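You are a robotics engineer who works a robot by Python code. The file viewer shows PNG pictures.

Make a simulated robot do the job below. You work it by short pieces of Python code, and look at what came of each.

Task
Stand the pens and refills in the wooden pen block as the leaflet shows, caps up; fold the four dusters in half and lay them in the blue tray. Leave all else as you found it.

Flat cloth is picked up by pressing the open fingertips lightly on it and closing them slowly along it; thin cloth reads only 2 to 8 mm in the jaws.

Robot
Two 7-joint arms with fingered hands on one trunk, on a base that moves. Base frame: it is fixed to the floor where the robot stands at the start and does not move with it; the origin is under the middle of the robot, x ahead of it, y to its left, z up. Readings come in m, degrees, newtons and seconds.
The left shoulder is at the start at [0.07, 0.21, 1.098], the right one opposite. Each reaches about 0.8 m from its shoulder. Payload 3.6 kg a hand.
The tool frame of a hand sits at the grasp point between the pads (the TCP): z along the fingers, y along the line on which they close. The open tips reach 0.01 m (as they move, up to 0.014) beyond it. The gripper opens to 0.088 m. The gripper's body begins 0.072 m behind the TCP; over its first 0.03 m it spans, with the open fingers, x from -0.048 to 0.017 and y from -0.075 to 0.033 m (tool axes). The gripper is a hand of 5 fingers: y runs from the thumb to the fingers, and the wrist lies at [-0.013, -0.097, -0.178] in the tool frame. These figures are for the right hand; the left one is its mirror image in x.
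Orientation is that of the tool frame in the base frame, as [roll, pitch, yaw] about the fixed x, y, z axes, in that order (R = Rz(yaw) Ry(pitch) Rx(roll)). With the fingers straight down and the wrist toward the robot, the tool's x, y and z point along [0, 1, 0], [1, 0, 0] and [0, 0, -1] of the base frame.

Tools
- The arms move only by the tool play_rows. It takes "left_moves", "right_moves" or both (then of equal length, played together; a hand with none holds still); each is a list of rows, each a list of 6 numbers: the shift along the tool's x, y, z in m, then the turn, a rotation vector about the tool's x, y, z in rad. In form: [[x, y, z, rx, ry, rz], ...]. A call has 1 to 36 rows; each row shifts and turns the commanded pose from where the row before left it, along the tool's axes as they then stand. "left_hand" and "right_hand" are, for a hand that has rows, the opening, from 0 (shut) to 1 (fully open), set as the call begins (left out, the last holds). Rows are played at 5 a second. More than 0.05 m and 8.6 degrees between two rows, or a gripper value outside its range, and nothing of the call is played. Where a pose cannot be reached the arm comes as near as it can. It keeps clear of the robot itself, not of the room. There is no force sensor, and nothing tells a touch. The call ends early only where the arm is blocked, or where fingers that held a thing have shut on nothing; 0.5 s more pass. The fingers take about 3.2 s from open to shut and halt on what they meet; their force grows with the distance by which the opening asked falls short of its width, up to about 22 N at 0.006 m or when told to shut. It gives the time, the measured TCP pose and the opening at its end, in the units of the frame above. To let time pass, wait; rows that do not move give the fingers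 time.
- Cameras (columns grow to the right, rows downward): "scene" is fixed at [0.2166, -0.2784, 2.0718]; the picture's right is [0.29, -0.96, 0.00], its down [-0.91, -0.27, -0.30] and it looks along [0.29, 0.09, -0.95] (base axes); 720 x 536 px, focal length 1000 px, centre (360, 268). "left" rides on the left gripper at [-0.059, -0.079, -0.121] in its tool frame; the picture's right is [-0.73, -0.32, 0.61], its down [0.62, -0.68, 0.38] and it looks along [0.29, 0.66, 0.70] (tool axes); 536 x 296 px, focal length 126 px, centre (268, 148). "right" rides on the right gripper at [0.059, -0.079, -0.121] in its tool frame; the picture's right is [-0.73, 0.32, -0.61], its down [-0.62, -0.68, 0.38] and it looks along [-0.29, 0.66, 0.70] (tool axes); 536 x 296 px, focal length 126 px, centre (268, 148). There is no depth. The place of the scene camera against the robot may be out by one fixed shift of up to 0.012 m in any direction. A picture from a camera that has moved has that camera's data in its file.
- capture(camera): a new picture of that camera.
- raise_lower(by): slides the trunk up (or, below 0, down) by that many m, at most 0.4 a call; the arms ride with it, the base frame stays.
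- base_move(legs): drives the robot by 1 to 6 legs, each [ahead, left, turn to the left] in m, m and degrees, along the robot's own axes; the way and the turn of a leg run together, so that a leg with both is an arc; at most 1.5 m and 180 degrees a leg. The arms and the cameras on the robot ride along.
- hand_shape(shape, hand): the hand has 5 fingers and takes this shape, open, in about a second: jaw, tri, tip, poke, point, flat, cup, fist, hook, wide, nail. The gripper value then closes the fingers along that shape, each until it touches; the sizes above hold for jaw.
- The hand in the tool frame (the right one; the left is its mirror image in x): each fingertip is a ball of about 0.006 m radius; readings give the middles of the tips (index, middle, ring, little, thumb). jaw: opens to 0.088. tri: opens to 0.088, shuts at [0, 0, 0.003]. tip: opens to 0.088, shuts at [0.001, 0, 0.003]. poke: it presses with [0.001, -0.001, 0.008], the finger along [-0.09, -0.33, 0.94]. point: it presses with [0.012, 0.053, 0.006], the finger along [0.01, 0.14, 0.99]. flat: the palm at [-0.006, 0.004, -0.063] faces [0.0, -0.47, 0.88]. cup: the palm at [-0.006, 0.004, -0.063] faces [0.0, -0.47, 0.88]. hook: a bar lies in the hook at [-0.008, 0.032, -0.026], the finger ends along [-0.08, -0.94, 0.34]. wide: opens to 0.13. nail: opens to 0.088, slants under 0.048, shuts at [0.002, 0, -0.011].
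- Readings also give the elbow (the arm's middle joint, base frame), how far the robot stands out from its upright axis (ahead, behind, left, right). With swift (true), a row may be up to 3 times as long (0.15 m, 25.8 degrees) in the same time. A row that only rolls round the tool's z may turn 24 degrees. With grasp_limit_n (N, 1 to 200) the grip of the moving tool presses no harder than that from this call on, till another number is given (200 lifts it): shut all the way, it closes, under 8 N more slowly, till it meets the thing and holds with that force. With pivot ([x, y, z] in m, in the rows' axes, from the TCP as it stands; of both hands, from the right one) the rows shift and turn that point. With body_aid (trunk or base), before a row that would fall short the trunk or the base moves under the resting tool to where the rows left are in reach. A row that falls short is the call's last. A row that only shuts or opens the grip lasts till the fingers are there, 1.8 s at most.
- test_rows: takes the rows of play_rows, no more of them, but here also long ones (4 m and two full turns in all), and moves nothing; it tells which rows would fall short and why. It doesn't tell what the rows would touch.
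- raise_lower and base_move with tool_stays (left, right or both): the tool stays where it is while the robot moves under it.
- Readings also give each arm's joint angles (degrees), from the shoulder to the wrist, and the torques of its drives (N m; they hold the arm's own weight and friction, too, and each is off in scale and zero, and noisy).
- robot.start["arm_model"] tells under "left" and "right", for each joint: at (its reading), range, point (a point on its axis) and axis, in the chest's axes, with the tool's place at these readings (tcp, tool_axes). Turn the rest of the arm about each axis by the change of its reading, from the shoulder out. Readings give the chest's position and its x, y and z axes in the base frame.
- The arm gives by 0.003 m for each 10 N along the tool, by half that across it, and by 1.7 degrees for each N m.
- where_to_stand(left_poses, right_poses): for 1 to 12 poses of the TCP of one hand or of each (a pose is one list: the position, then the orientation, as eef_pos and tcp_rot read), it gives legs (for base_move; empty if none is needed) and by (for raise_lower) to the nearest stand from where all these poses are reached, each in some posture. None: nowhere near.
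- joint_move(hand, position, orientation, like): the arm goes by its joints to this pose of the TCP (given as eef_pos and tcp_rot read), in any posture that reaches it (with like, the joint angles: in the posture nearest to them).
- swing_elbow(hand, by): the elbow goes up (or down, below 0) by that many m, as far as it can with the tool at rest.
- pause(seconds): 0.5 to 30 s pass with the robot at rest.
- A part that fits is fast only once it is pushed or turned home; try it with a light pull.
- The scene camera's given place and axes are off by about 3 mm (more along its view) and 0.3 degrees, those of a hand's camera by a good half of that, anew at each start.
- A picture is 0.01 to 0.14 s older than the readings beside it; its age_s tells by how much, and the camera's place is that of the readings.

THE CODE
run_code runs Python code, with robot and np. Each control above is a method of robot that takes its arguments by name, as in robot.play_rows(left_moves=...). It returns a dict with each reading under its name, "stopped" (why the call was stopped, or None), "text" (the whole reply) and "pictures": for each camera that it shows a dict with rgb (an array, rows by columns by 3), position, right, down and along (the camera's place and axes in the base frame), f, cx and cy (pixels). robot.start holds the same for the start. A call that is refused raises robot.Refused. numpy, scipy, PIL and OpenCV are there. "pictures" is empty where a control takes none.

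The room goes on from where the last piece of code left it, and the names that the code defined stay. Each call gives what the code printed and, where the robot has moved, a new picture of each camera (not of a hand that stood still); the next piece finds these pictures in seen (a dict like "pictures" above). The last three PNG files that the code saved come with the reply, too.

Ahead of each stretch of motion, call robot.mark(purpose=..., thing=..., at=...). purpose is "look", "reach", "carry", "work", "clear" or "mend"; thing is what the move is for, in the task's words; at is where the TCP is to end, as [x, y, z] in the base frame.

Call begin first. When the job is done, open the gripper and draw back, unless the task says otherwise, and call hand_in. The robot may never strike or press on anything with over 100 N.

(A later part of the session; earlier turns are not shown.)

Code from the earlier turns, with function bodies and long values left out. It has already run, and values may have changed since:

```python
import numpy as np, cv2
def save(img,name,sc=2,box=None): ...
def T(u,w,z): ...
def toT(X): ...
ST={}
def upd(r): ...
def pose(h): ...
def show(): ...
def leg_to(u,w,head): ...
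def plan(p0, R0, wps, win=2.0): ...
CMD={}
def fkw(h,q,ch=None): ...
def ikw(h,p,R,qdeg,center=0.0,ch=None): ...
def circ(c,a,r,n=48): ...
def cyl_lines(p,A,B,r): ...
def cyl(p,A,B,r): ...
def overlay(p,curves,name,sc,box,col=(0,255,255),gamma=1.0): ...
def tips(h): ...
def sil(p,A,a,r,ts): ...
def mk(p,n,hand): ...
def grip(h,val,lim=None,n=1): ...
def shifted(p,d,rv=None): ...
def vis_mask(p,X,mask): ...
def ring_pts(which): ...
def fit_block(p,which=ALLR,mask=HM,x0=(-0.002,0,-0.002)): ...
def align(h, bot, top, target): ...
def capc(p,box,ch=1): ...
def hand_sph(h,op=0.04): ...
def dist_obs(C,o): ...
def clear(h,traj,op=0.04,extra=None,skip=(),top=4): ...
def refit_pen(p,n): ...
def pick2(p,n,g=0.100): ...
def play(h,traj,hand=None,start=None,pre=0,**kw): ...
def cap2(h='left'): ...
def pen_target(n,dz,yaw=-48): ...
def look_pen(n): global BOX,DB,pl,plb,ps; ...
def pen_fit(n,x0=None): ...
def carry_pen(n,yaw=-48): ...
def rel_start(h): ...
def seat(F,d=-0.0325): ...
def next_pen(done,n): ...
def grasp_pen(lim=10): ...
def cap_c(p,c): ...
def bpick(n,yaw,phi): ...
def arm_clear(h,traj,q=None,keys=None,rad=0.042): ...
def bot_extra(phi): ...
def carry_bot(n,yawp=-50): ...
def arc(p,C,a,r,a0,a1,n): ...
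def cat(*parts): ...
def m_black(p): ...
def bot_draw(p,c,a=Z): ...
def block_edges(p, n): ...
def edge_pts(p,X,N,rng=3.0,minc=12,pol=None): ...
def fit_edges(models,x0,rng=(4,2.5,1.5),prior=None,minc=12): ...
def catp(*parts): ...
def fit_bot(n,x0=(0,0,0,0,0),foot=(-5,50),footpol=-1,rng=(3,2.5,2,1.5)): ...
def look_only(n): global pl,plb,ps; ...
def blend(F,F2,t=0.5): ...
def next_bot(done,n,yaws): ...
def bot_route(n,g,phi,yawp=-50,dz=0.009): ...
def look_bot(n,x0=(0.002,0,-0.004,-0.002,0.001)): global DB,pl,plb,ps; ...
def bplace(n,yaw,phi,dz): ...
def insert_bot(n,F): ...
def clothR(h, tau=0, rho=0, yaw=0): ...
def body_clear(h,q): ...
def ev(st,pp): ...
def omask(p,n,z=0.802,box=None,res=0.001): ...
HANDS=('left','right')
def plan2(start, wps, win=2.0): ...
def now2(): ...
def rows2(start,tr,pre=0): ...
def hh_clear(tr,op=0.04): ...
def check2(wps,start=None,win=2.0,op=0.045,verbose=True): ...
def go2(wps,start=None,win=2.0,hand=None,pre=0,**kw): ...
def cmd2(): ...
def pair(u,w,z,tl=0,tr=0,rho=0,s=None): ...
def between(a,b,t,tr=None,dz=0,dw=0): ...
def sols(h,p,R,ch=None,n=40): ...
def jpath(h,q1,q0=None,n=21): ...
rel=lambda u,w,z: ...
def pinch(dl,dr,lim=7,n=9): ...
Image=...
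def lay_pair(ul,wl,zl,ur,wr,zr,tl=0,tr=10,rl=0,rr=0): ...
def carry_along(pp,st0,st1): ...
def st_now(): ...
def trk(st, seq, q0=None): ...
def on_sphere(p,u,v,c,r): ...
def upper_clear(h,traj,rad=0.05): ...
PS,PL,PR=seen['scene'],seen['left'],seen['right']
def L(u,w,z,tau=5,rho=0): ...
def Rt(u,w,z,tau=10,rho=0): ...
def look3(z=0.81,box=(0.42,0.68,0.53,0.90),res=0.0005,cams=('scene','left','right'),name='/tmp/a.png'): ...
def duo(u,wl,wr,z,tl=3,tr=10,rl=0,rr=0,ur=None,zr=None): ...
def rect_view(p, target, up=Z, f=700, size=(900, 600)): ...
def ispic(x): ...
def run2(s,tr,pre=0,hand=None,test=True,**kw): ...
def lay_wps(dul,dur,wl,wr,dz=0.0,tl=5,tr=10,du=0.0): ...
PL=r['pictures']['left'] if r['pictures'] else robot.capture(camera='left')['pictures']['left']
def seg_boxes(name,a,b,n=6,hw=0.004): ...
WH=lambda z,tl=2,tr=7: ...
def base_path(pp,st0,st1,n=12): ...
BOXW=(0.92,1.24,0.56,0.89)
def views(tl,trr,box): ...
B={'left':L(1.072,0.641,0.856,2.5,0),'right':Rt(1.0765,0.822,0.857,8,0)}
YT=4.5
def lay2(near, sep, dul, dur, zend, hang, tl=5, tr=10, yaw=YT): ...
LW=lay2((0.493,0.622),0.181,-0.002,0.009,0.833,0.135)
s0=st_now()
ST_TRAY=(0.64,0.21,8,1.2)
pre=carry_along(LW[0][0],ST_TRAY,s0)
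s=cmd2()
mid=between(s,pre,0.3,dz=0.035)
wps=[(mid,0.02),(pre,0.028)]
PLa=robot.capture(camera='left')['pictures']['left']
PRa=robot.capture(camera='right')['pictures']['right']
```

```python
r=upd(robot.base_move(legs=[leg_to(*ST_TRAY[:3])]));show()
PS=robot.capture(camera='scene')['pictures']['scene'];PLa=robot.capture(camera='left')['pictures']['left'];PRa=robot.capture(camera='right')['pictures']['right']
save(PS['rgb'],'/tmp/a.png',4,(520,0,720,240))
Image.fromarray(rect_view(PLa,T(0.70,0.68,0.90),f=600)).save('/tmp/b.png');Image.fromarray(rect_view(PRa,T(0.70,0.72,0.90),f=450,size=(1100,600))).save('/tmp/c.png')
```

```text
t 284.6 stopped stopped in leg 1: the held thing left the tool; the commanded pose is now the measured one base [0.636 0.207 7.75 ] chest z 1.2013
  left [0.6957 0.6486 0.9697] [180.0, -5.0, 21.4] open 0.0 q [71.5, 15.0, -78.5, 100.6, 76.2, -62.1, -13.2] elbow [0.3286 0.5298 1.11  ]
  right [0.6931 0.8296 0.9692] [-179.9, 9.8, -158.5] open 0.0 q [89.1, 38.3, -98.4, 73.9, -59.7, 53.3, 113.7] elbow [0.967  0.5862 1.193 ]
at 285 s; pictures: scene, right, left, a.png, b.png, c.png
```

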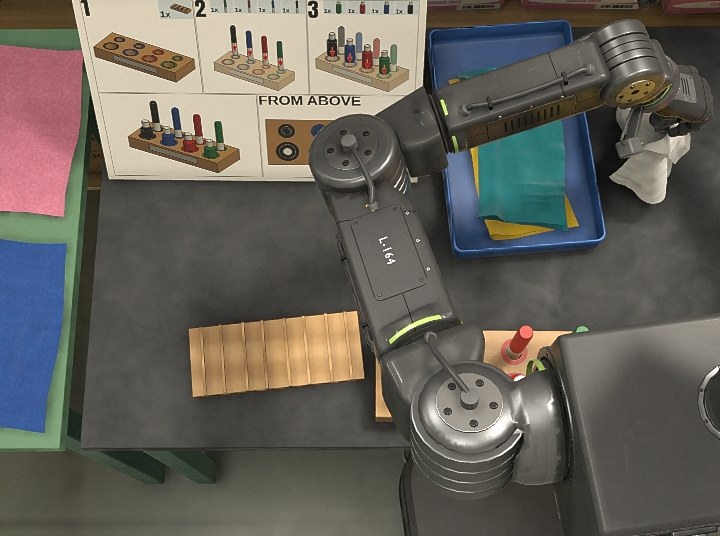

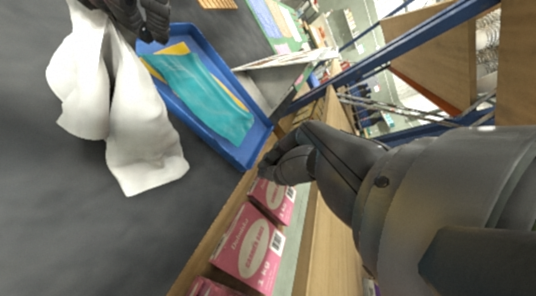

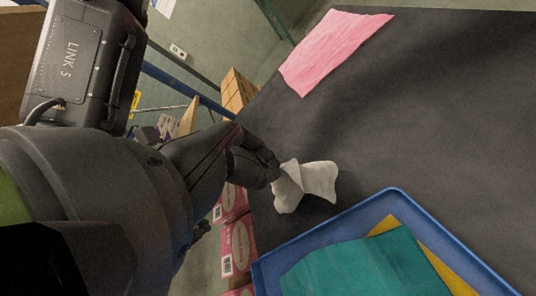

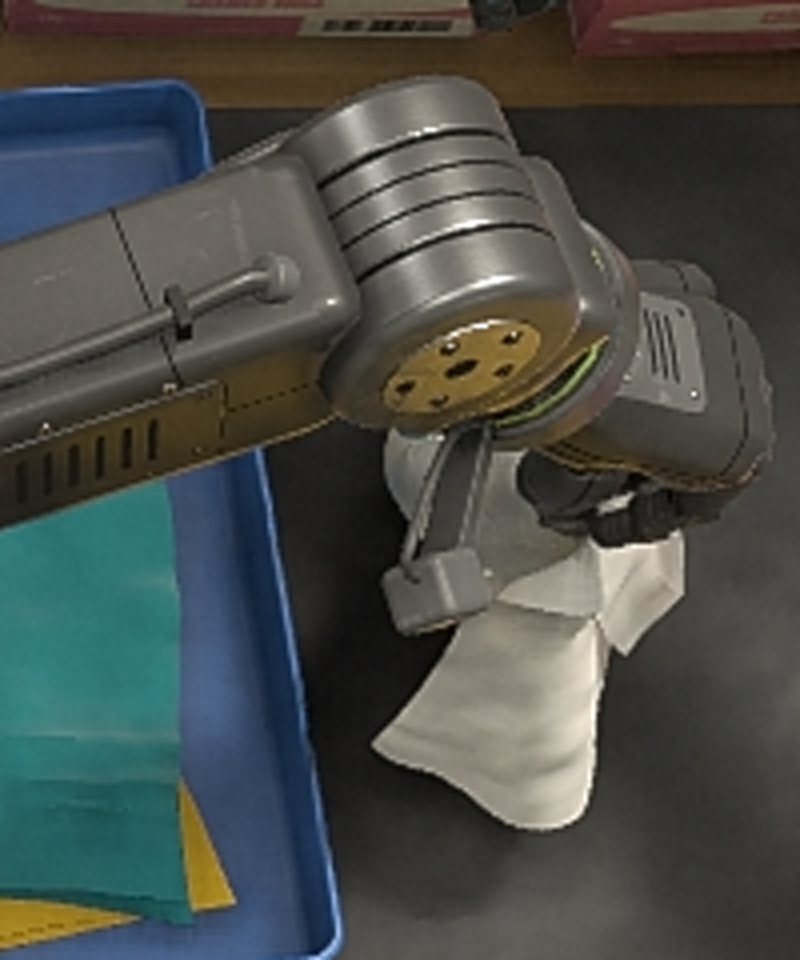

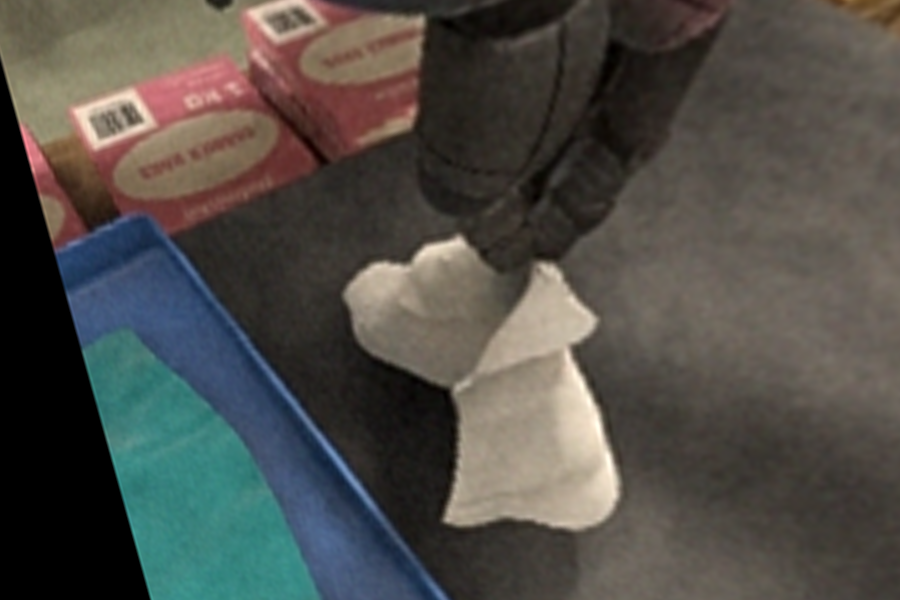

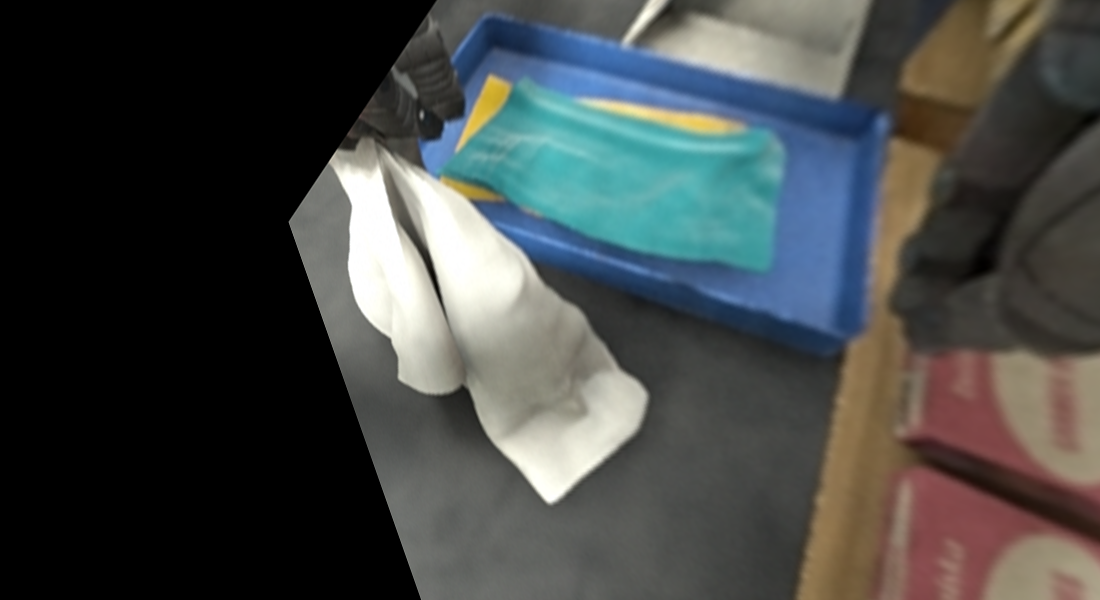

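```python
for h in HANDS: CMD[h]=pose(h);print(h,ST[h+'_fingertips'])
look3(0.805,(0.62,0.84,0.56,0.84),0.0004)
save(PR['rgb'],'/tmp/b.png',5,(30,0,230,210));print(toT(PR['position']),toT(PL['position']))
```

```text
left [[-0.0044, 0.0073, 0.0029], [0.0089, -0.0029, 0.0016], [0.024, -0.0008, 0.0009], [0.036, 0.0001, -0.0108], [-0.0003, -0.0015, 0.0014]]
right [[0.0049, 0.0069, 0.0043], [-0.0094, 0.003, 0.0031], [-0.0236, 0.0018, 0.0004], [-0.0362, 0.0032, -0.0097], [0.0004, -0.0019, 0.0023]]
[0.7767 0.7568 1.078 ] [0.6225 0.573  1.0851]
at 287 s; pictures: a.png, b.png
```

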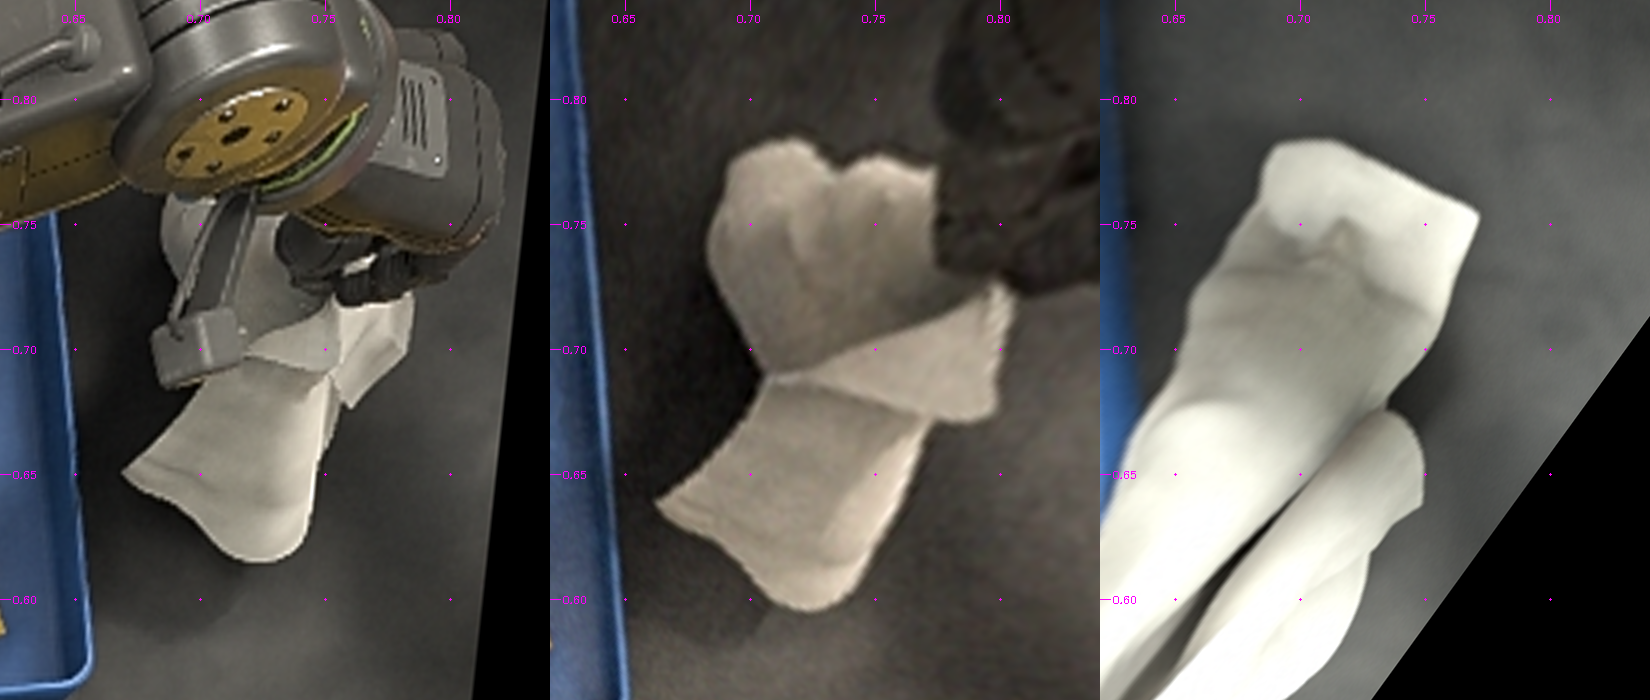

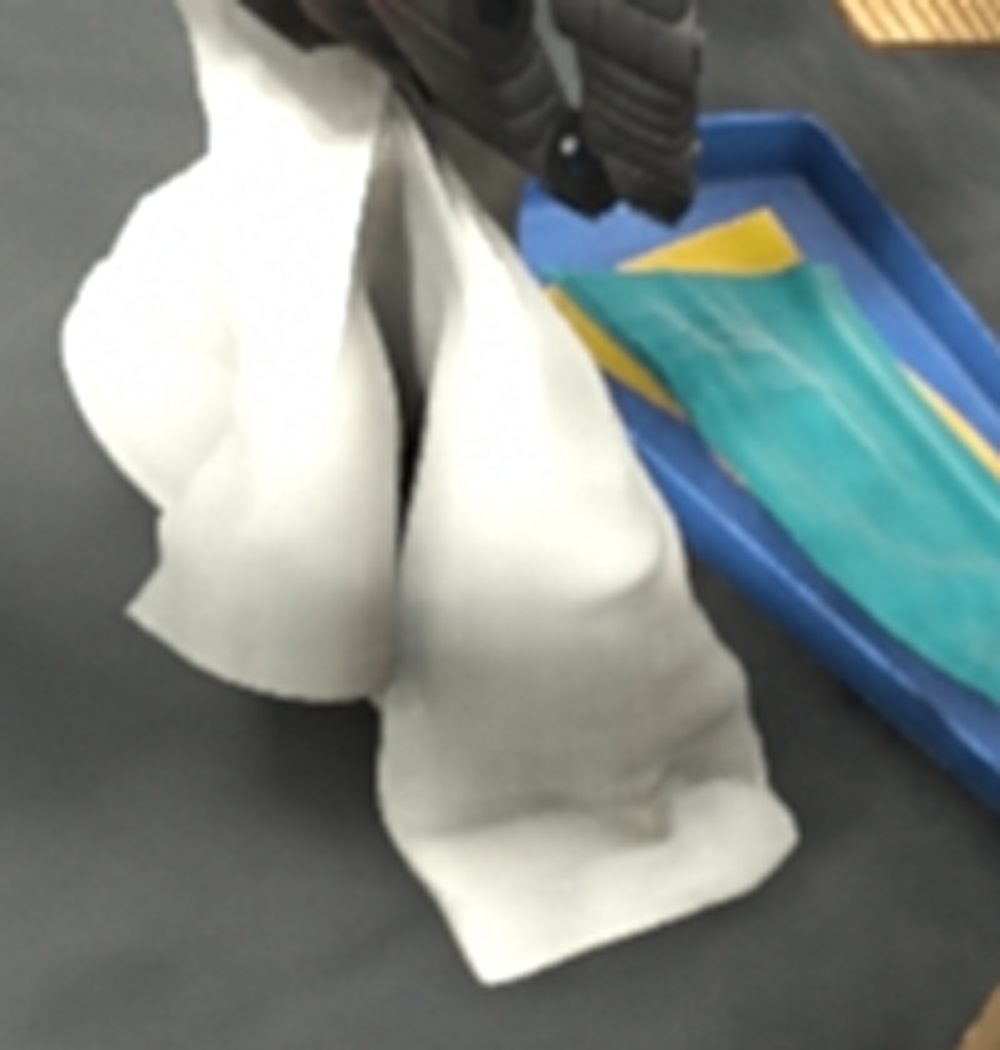

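```python
robot.mark(purpose='mend',thing='white duster slipped from the right hand: spread its far end',at=[float(x) for x in T(0.753,0.748,0.81)])
s=cmd2()
A={'left':L(0.705,0.63,0.95,4),'right':Rt(0.76,0.80,0.90,8)}
B={'left':L(0.715,0.605,0.92,3),'right':Rt(0.757,0.752,0.845,5)}
C={'left':L(0.715,0.605,0.92,3),'right':Rt(0.755,0.748,0.8105,5)}
D={'left':L(0.812,0.645,0.885,3),'right':Rt(0.925,0.82,0.8105,8)}
check2([(A,0.035),(B,0.025),(C,0.015),(D,0.02)],start=s,op=0.005)
if check2([(A,0.035),(B,0.025)],start=s,op=0.005): r=go2([(A,0.035),(B,0.025)],start=s)
look3(0.804,(0.62,0.84,0.56,0.84),0.0004)
```

```text
20 rows: every row is in reach hand-hand 0.074
    left [(0.088, 'trayR0', 7, 2), (0.091, 'trayR1', 7, 2), (0.097, 'trayN2', 7, 2)] ((0.136, 'pen_blue', 19), array([ 64.,  -7., -85.,  74.,  74., -55., -23.]))
    right [(0.017, 'shelf', 0, 20), (0.08, 'trayR2', 8, 10), (0.083, 'trayR3', 8, 10)] ((0.031, 'shelf', 0), array([ 66.,  49., -91.,  46., -46.,  61.,  73.]))
8 rows: every row is in reach hand-hand 0.074
    left [(0.088, 'trayR0', 7, 2), (0.091, 'trayR1', 7, 2), (0.097, 'trayN2', 7, 2)] ((0.142, 'pen_black', 7), array([ 66.,  13., -83., 102.,  73., -59., -14.]))
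    right [(0.017, 'shelf', 0, 20), (0.087, 'trayR2', 7, 3), (0.09, 'trayR3', 7, 3)] ((0.031, 'shelf', 0), array([  77.,   51., -104.,   87.,  -63.,   40.,  113.]))
8 rows; stopped None t 289.7
    left [0.7155 0.6046 0.9194] err [ 0.5 -0.4 -0.6] 0.05 open 0.0 q [65.7, 13.5, -82.7, 102.7, 72.3, -59.3, -13.8] tq [12.67, -1.43, 6.38, 3.17, 0.0, 0.45, -0.06]
    right [0.7571 0.7514 0.8449] err [ 0.1 -0.6 -0.1] 0.23 open 0.0 q [76.7, 51.3, -103.2, 87.6, -63.9, 39.8, 113.7] tq [11.72, 2.14, 5.0, 1.0, 0.26, -0.19, 0.01]
at 290 s; pictures: scene, right, left, a.png
```

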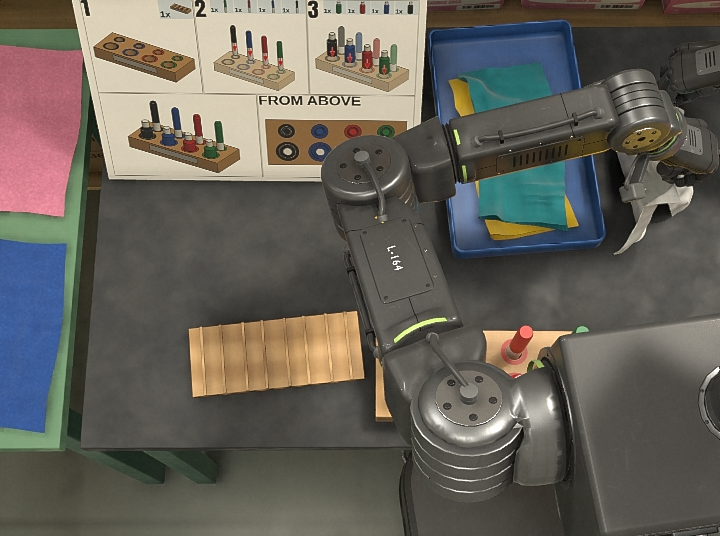

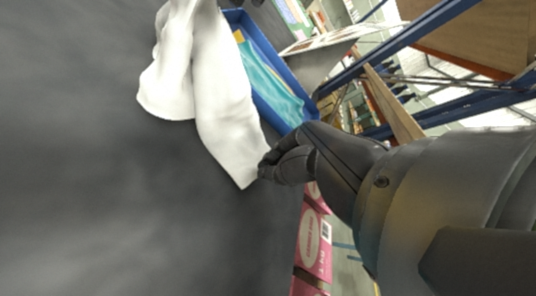

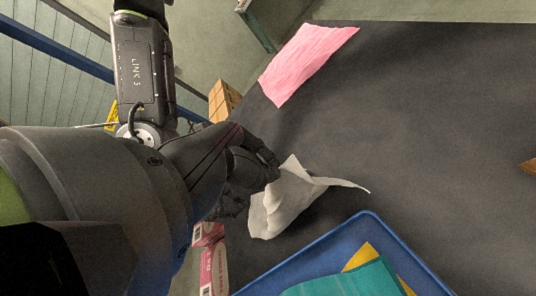

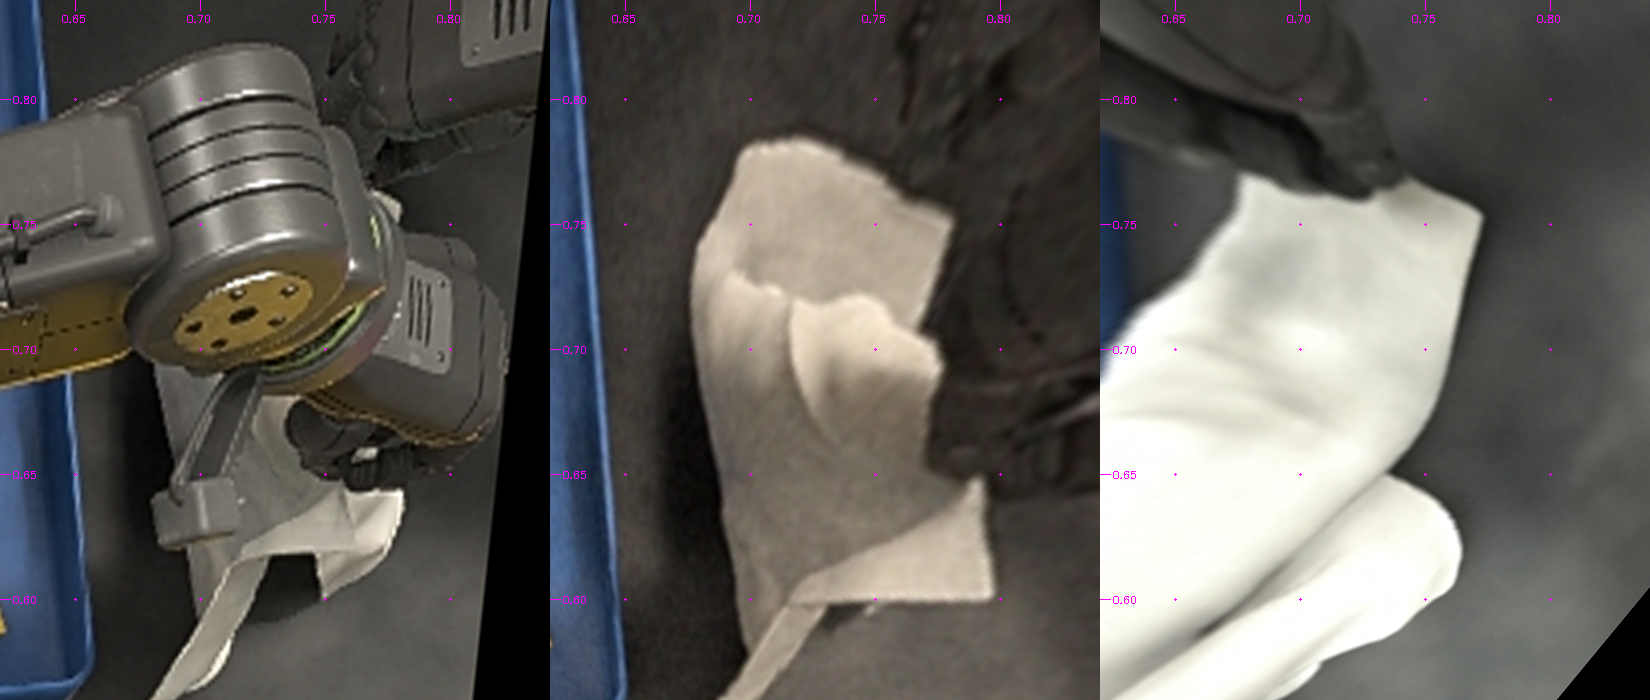

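```python
tj=plan(*CMD['right'],[(*Rt(0.758,0.746,0.82,3),0.016),(*Rt(0.758,0.746,0.8102,3),0.005)],1.0)
r=play('right',tj,start=CMD['right']);print(ST['right_joint torques'],toT(pose('right')[0]))
look3(0.804,(0.62,0.84,0.56,0.84),0.0004)
```

```text
5 rows; stopped None err mm [-0.2 -0.5  3.2] deg 0.15 open 0.0 q [72.3, 48.9, -102.4, 82.8, -61.3, 39.9, 109.6]
[8.97, 2.24, 2.77, -0.47, -0.4, 0.0, -0.1] [0.7578 0.7455 0.8134]
at 294 s; pictures: scene, right, a.png
```

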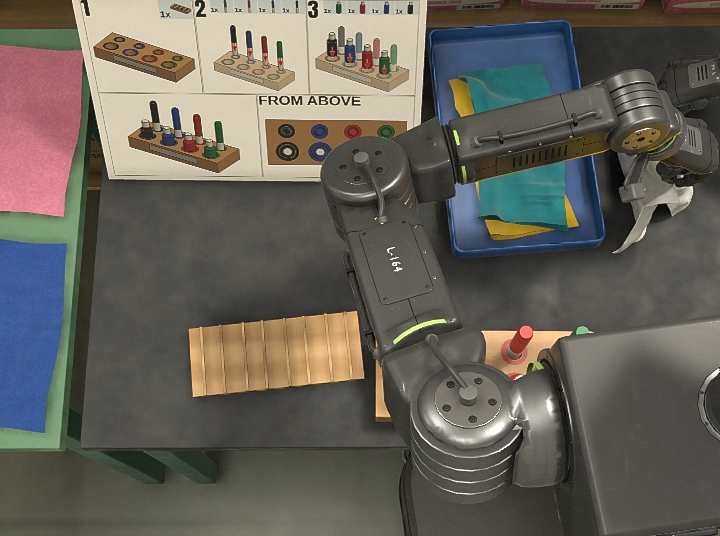

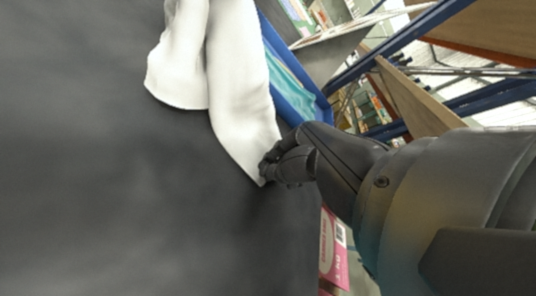

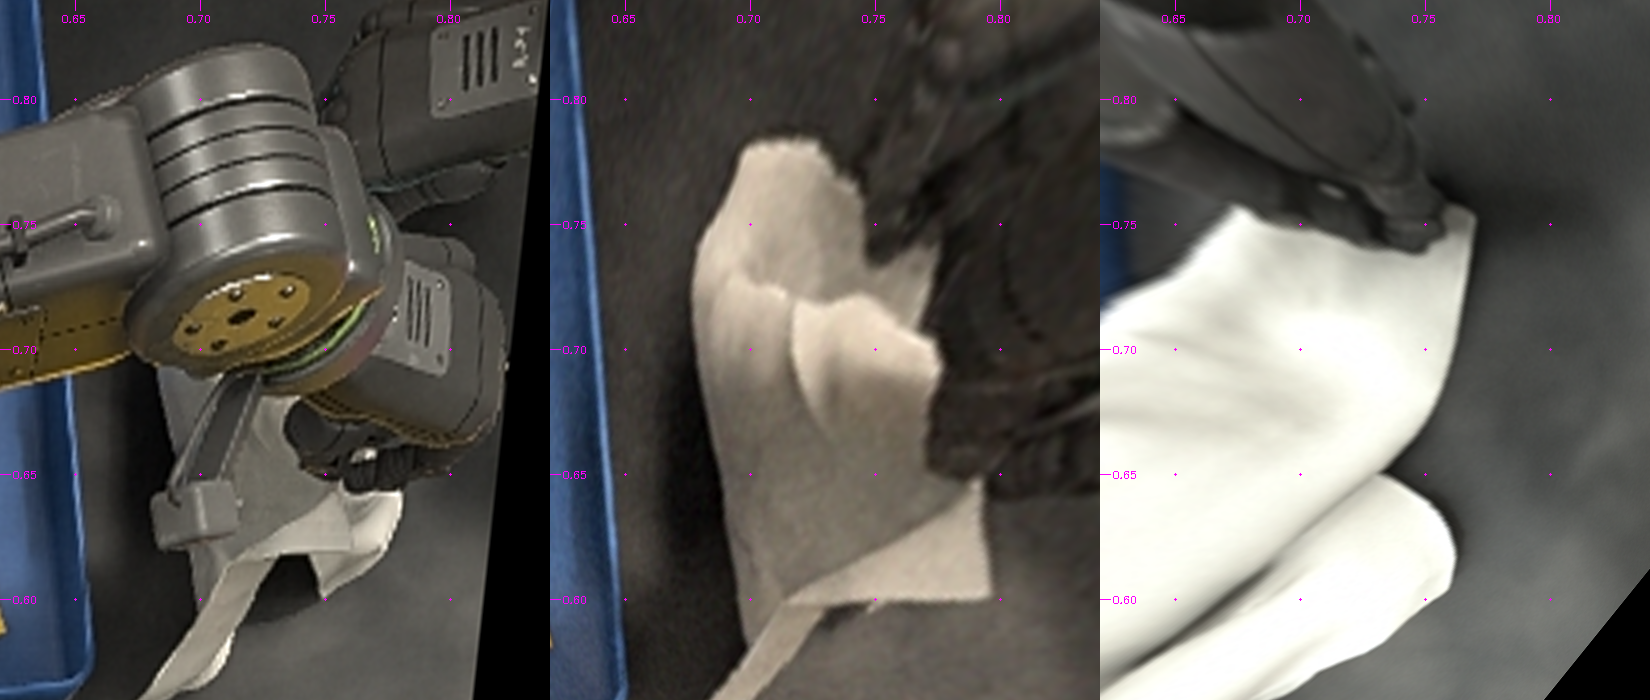

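```python
s=cmd2()
C={'left':L(0.715,0.605,0.92,3),'right':Rt(0.758,0.746,0.8128,3)}
D={'left':L(0.74,0.612,0.912,3),'right':Rt(0.82,0.772,0.8123,3)}
t2=plan2(C,[(D,0.012)],1.0);tr={h:[C[h]]+t2[h] for h in HANDS}
r=run2(s,tr);print(ST['right_joint torques'])
look3(0.804,(0.64,0.90,0.56,0.86),0.00045)
```

```text
8 rows; stopped None t 297.7
    left [0.7406 0.6119 0.9118] err [ 0.6 -0.1 -0.2] open 0.0 q [65.2, 8.7, -83.3, 97.2, 71.7, -58.6, -14.6] tips [[-0.0044, 0.0073, 0.0029], [0.0089, -0.0029, 0.0016], [-0.0003, -0.0015, 0.0014]]
    right [0.8197 0.7718 0.8121] err [-0.3 -0.2 -0.2] open 0.0 q [69.6, 51.3, -97.6, 72.9, -54.9, 48.2, 96.9] tips [[0.005, 0.0074, 0.0045], [-0.0097, -0.0004, 0.0024], [-0.0001, 0.001, 0.0023]]
[12.43, 2.46, 4.41, 0.72, 0.24, -0.07, 0.06]
at 298 s; pictures: scene, right, left, a.png
```

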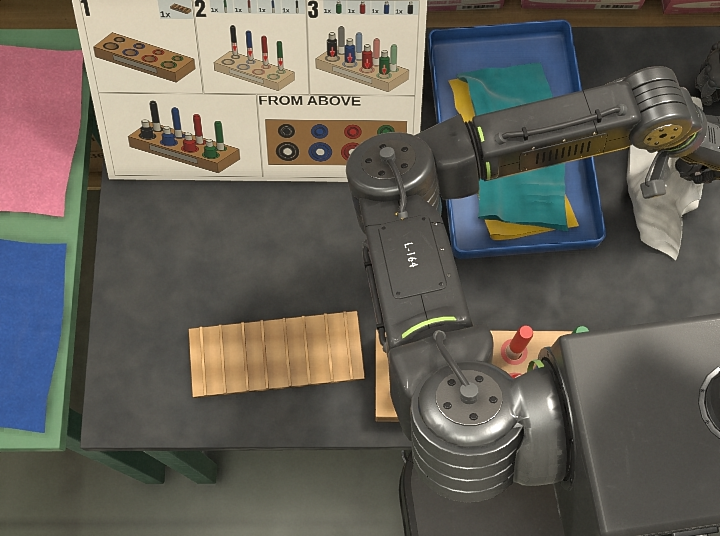

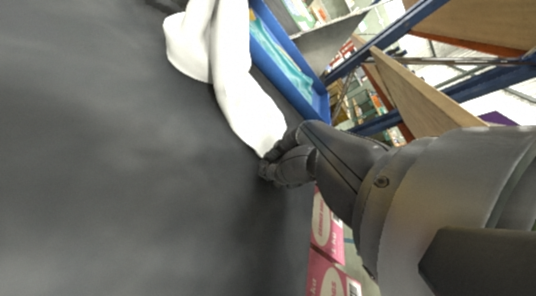

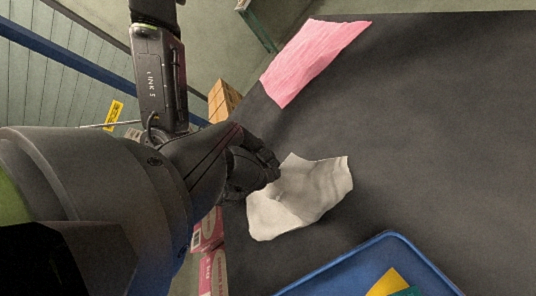

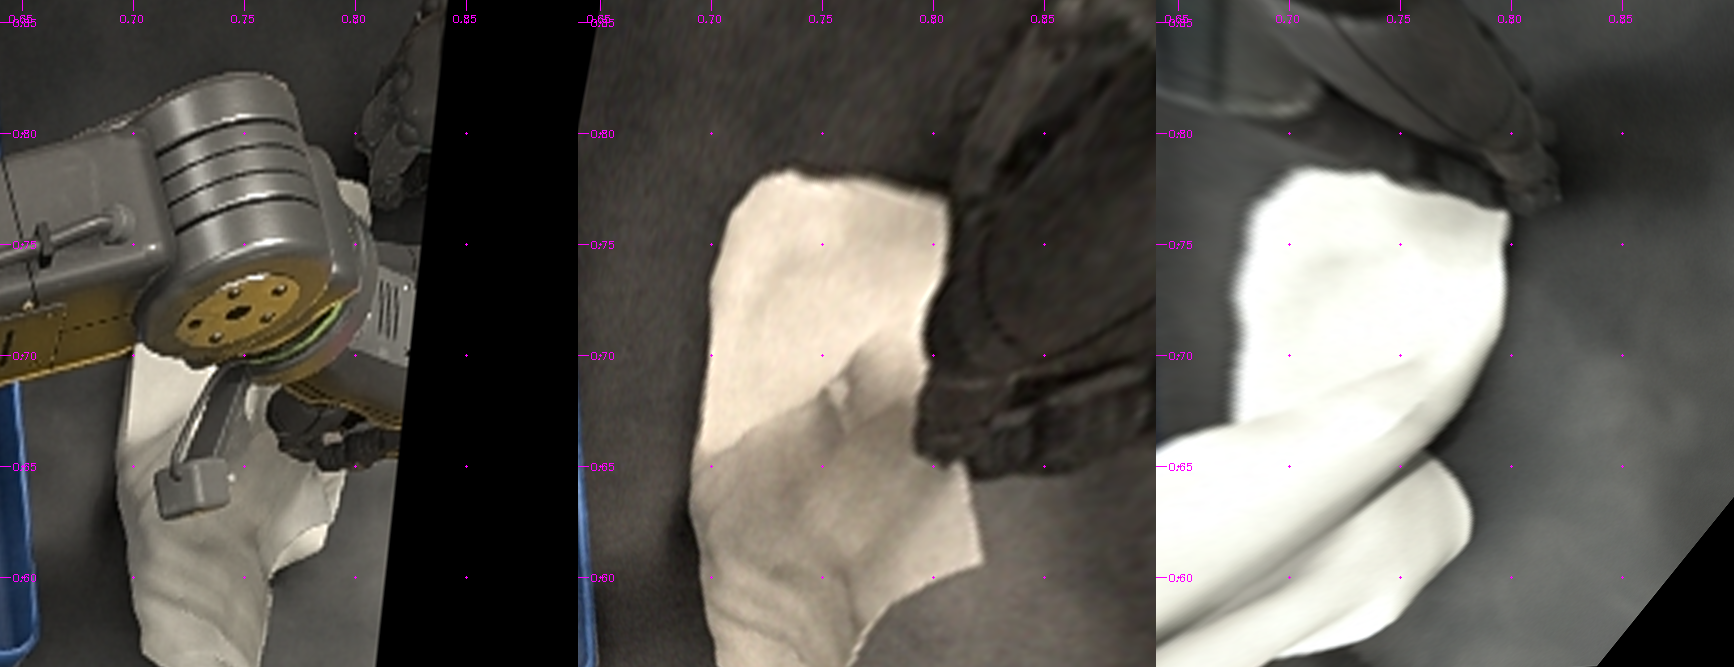

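```python
s=cmd2()
A={'left':L(0.755,0.635,0.95,7),'right':Rt(0.86,0.79,0.845,6)}
B={'left':L(0.79,0.715,1.055,20),'right':Rt(0.93,0.815,0.85,8)}
C={'left':L(0.795,0.62,0.97,10),'right':Rt(0.93,0.815,0.85,8)}
D={'left':L(0.795,0.54,0.89,3),'right':Rt(0.93,0.815,0.85,8)}
check2([(A,0.025),(B,0.03),(C,0.03),(D,0.03)],start=s,op=0.005)
check2([(A,0.025),(B,0.03)],start=s,op=0.005)
```

```text
17 rows: every row is in reach hand-hand 0.121
    left [(0.102, 'trayR0', 0, 2), (0.105, 'trayR1', 0, 2), (0.114, 'trayN2', 0, 2)] ((0.118, 'pen_black', 16), array([ 62.,   1., -90., 101.,  59., -58.,   1.]))
    right [(0.031, 'shelf', 8, 20), (0.148, 'trayR2', 0, 10), (0.148, 'trayR3', 0, 10)] ((0.045, 'shelf', 8), array([ 70.,  54., -92.,  55., -48.,  62.,  78.]))
9 rows: every row is in reach hand-hand 0.121
    left [(0.102, 'trayR0', 0, 2), (0.105, 'trayR1', 0, 2), (0.114, 'trayN2', 0, 2)] ((0.138, 'pen_black', 0), array([ 82.,  -4., -75.,  79.,  73., -62., -23.]))
    right [(0.031, 'shelf', 8, 20), (0.148, 'trayR2', 0, 10), (0.148, 'trayR3', 0, 10)] ((0.045, 'shelf', 8), array([ 70.,  54., -92.,  55., -48.,  62.,  78.]))
at 298 s; pictures: scene
```

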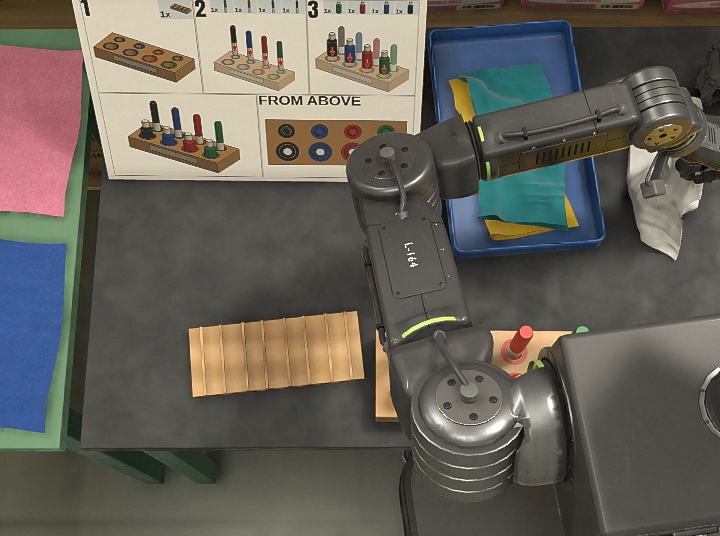

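```python
B={'left':L(0.79,0.715,1.065,20),'right':Rt(0.93,0.815,0.85,8)}
if check2([(A,0.02),(B,0.022)],start=s,op=0.005): r=go2([(A,0.02),(B,0.022)],start=s)
PS=robot.capture(camera='scene')['pictures']['scene'];PL=robot.capture(camera='left')['pictures']['left'];PR=robot.capture(camera='right')['pictures']['right']
Image.fromarray(rect_view(PL,T(0.79,0.72,0.92),f=900,size=(800,800))).save('/tmp/b.png');Image.fromarray(rect_view(PR,T(0.79,0.72,0.91),f=550,size=(700,900))).save('/tmp/c.png')
```

```text
12 rows: every row is in reach hand-hand 0.12
    left [(0.101, 'trayR0', 0, 2), (0.104, 'trayR1', 0, 2), (0.113, 'trayN2', 0, 2)] ((0.138, 'pen_black', 0), array([ 83.,  -4., -75.,  79.,  74., -63., -23.]))
    right [(0.031, 'shelf', 11, 20), (0.147, 'trayR2', 0, 10), (0.147, 'trayR3', 0, 10)] ((0.045, 'shelf', 11), array([ 70.,  54., -92.,  55., -48.,  62.,  78.]))
12 rows; stopped None t 301.1
    left [0.7908 0.7153 1.0652] err [0.8 0.3 0.2] 0.18 open 0.0 q [89.6, -2.7, -82.8, 80.2, 80.7, -56.1, -19.9] tq [14.21, 0.26, 6.63, 1.34, -0.16, 0.58, -0.08]
    right [0.9297 0.8147 0.8498] err [-0.3 -0.3 -0.2] 0.29 open 0.0 q [70.3, 54.9, -91.3, 56.4, -48.9, 61.6, 79.2] tq [12.16, 3.64, 3.98, 0.52, 0.33, -0.03, 0.04]
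at 301 s; pictures: scene, right, left, b.png, c.png
```

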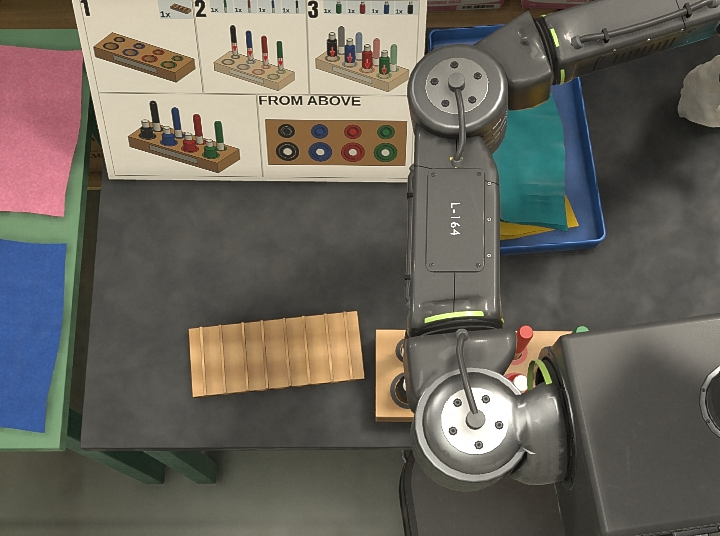

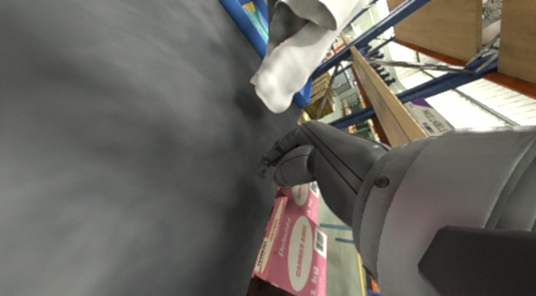

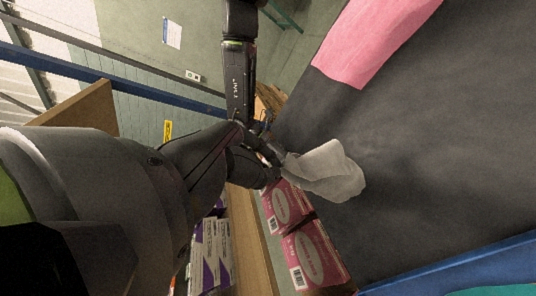

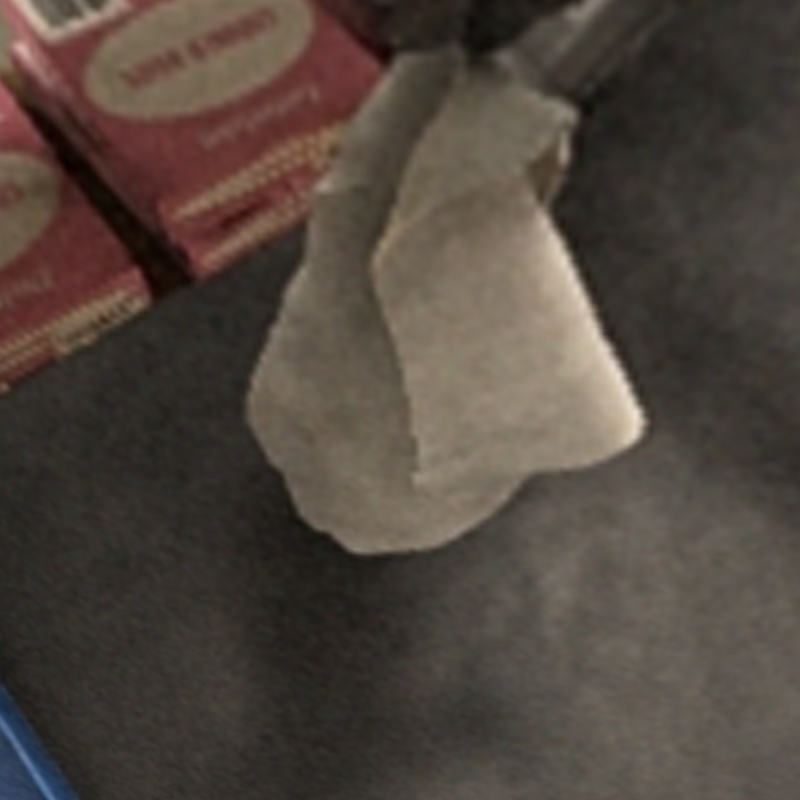

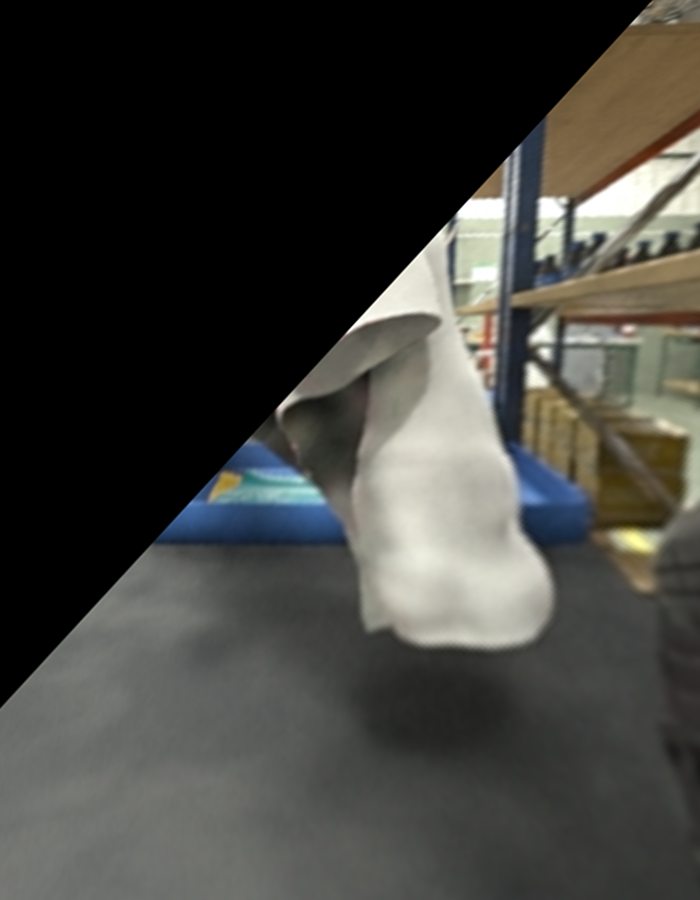

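```python
s=cmd2();RS=s['right']
def lw(u,w,z,t): return {'left':L(u,w,z,t),'right':RS}
wps=[(lw(0.79,0.765,1.068,22),0.02),(lw(0.79,0.735,1.045,20),0.02),(lw(0.788,0.66,1.015,15),0.022),(lw(0.785,0.59,0.97,9),0.024),(lw(0.78,0.52,0.915,3),0.024)]
ok=check2(wps,start=s,op=0.005)
tr=plan2(s,wps);print(upper_clear('left',tr['left']))
wps2=wps[:-1]+[(lw(0.77,0.50,0.915,3),0.024)];check2(wps2,start=s,op=0.005)
```

```text
18 rows: every row is in reach hand-hand 0.162
    left [(0.103, 'shelf', 3, 9), (0.125, 'pen_green', 17, 21), (0.133, 'trayN2', 17, 2)] ((0.146, 'shelf', 3), array([ 73.,   3., -97., 109.,  62., -53.,  12.]))
    right [(0.031, 'shelf', 0, 20), (0.259, 'trayR3', 0, 10), (0.262, 'trayR4', 0, 10)] ((0.045, 'shelf', 0), array([ 70.,  54., -91.,  55., -49.,  62.,  79.]))
(0.149, 'pen_black', 17)
18 rows: every row is in reach hand-hand 0.162
    left [(0.104, 'shelf', 3, 9), (0.113, 'pen_green', 17, 21), (0.131, 'trayN2', 17, 2)] ((0.146, 'shelf', 3), array([ 73.,   5., -97., 114.,  58., -54.,  16.]))
    right [(0.031, 'shelf', 0, 20), (0.259, 'trayR3', 0, 10), (0.262, 'trayR4', 0, 10)] ((0.045, 'shelf', 0), array([ 70.,  54., -91.,  55., -49.,  62.,  79.]))
at 304 s; pictures: scene
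```

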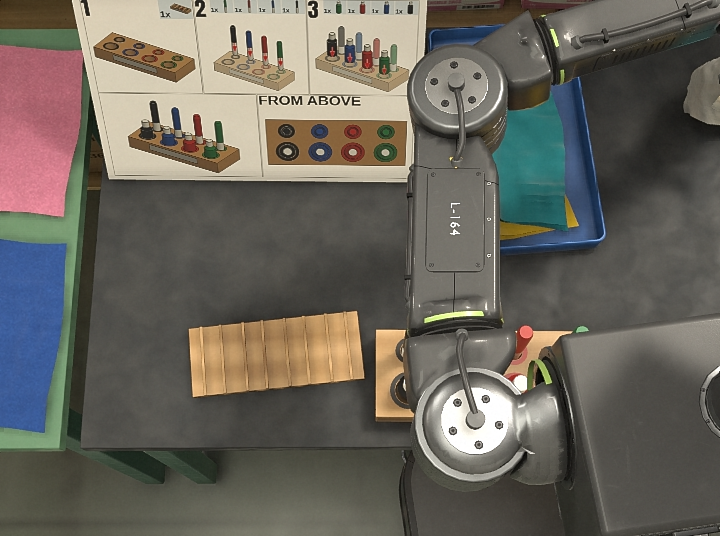

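```python
wps=wps[:-1]+[(lw(0.775,0.51,0.915,3),0.024)]
r=go2(wps,start=s)
look3(0.804,(0.65,0.93,0.48,0.84),0.0005)
```

```text
18 rows; stopped None t 308.1
    left [0.7757 0.5096 0.9143] err [ 0.7 -0.4 -0.7] 0.33 open 0.0 q [75.0, 3.7, -98.1, 112.5, 60.4, -52.4, 15.6] tq [10.65, -0.59, 6.77, 2.6, -0.13, 0.47, -0.04]
    right [0.9296 0.8147 0.8498] err [-0.4 -0.3 -0.2] 0.29 open 0.0 q [70.6, 55.0, -91.3, 56.7, -49.1, 61.8, 79.5] tq [12.03, 3.5, 4.17, 0.45, 0.37, 0.04, 0.06]
at 308 s; pictures: scene, left, a.png
```

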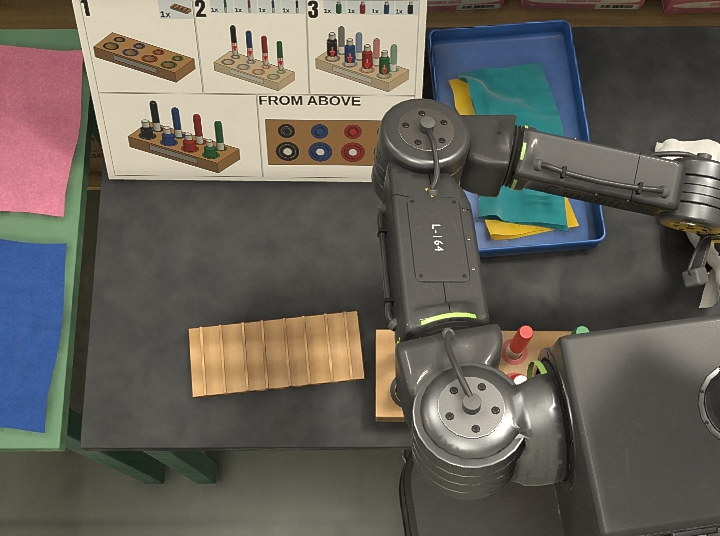

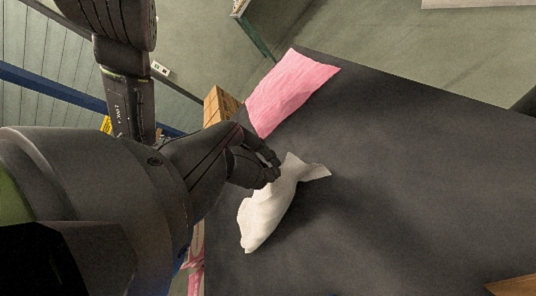

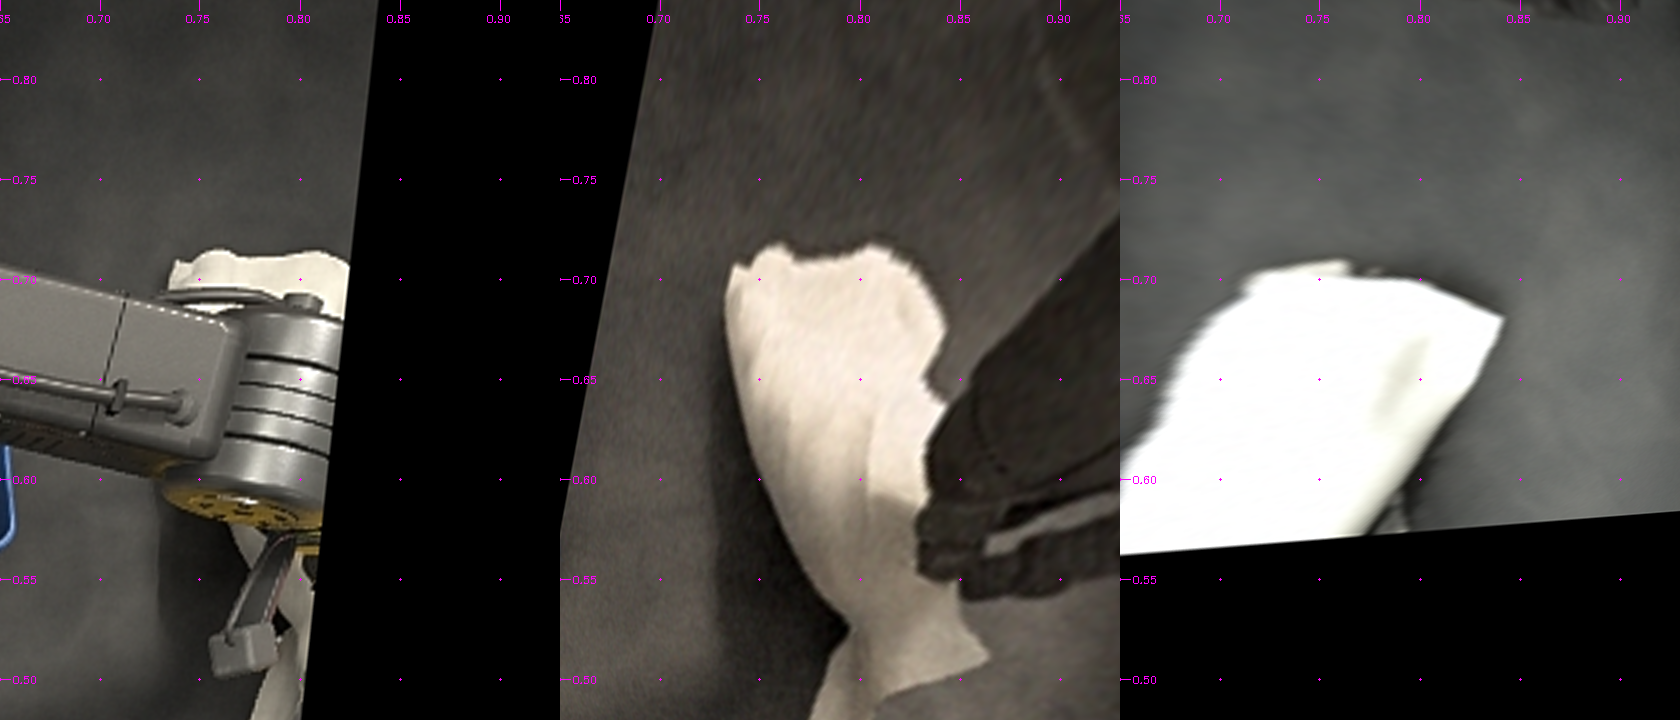

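```python
def enh(im,lo=60,hi=255,g=2.5): return (np.clip((im.astype(float)-lo)/(hi-lo),0,1)**g*255).astype(np.uint8)
a=rect_view(PR,T(0.79,0.68,0.81),f=1500,size=(800,600));b=rect_view(PL,T(0.79,0.66,0.82),f=1400,size=(800,600))
Image.fromarray(np.hstack([a,enh(a,150)])).save('/tmp/a.png');Image.fromarray(np.hstack([b,enh(b,120)])).save('/tmp/b.png')
c=cv2.resize(PS['rgb'][125:175,645:720],None,fx=10,fy=10,interpolation=cv2.INTER_CUBIC);Image.fromarray(np.hstack([c,enh(c,120)])).save('/tmp/c.png')
print(toT(PR['position']),toT(PL['position']))
```

```text
[1.0078 0.7391 0.9609] [0.6968 0.4444 1.0323]
at 308 s; pictures: a.png, b.png, c.png
```

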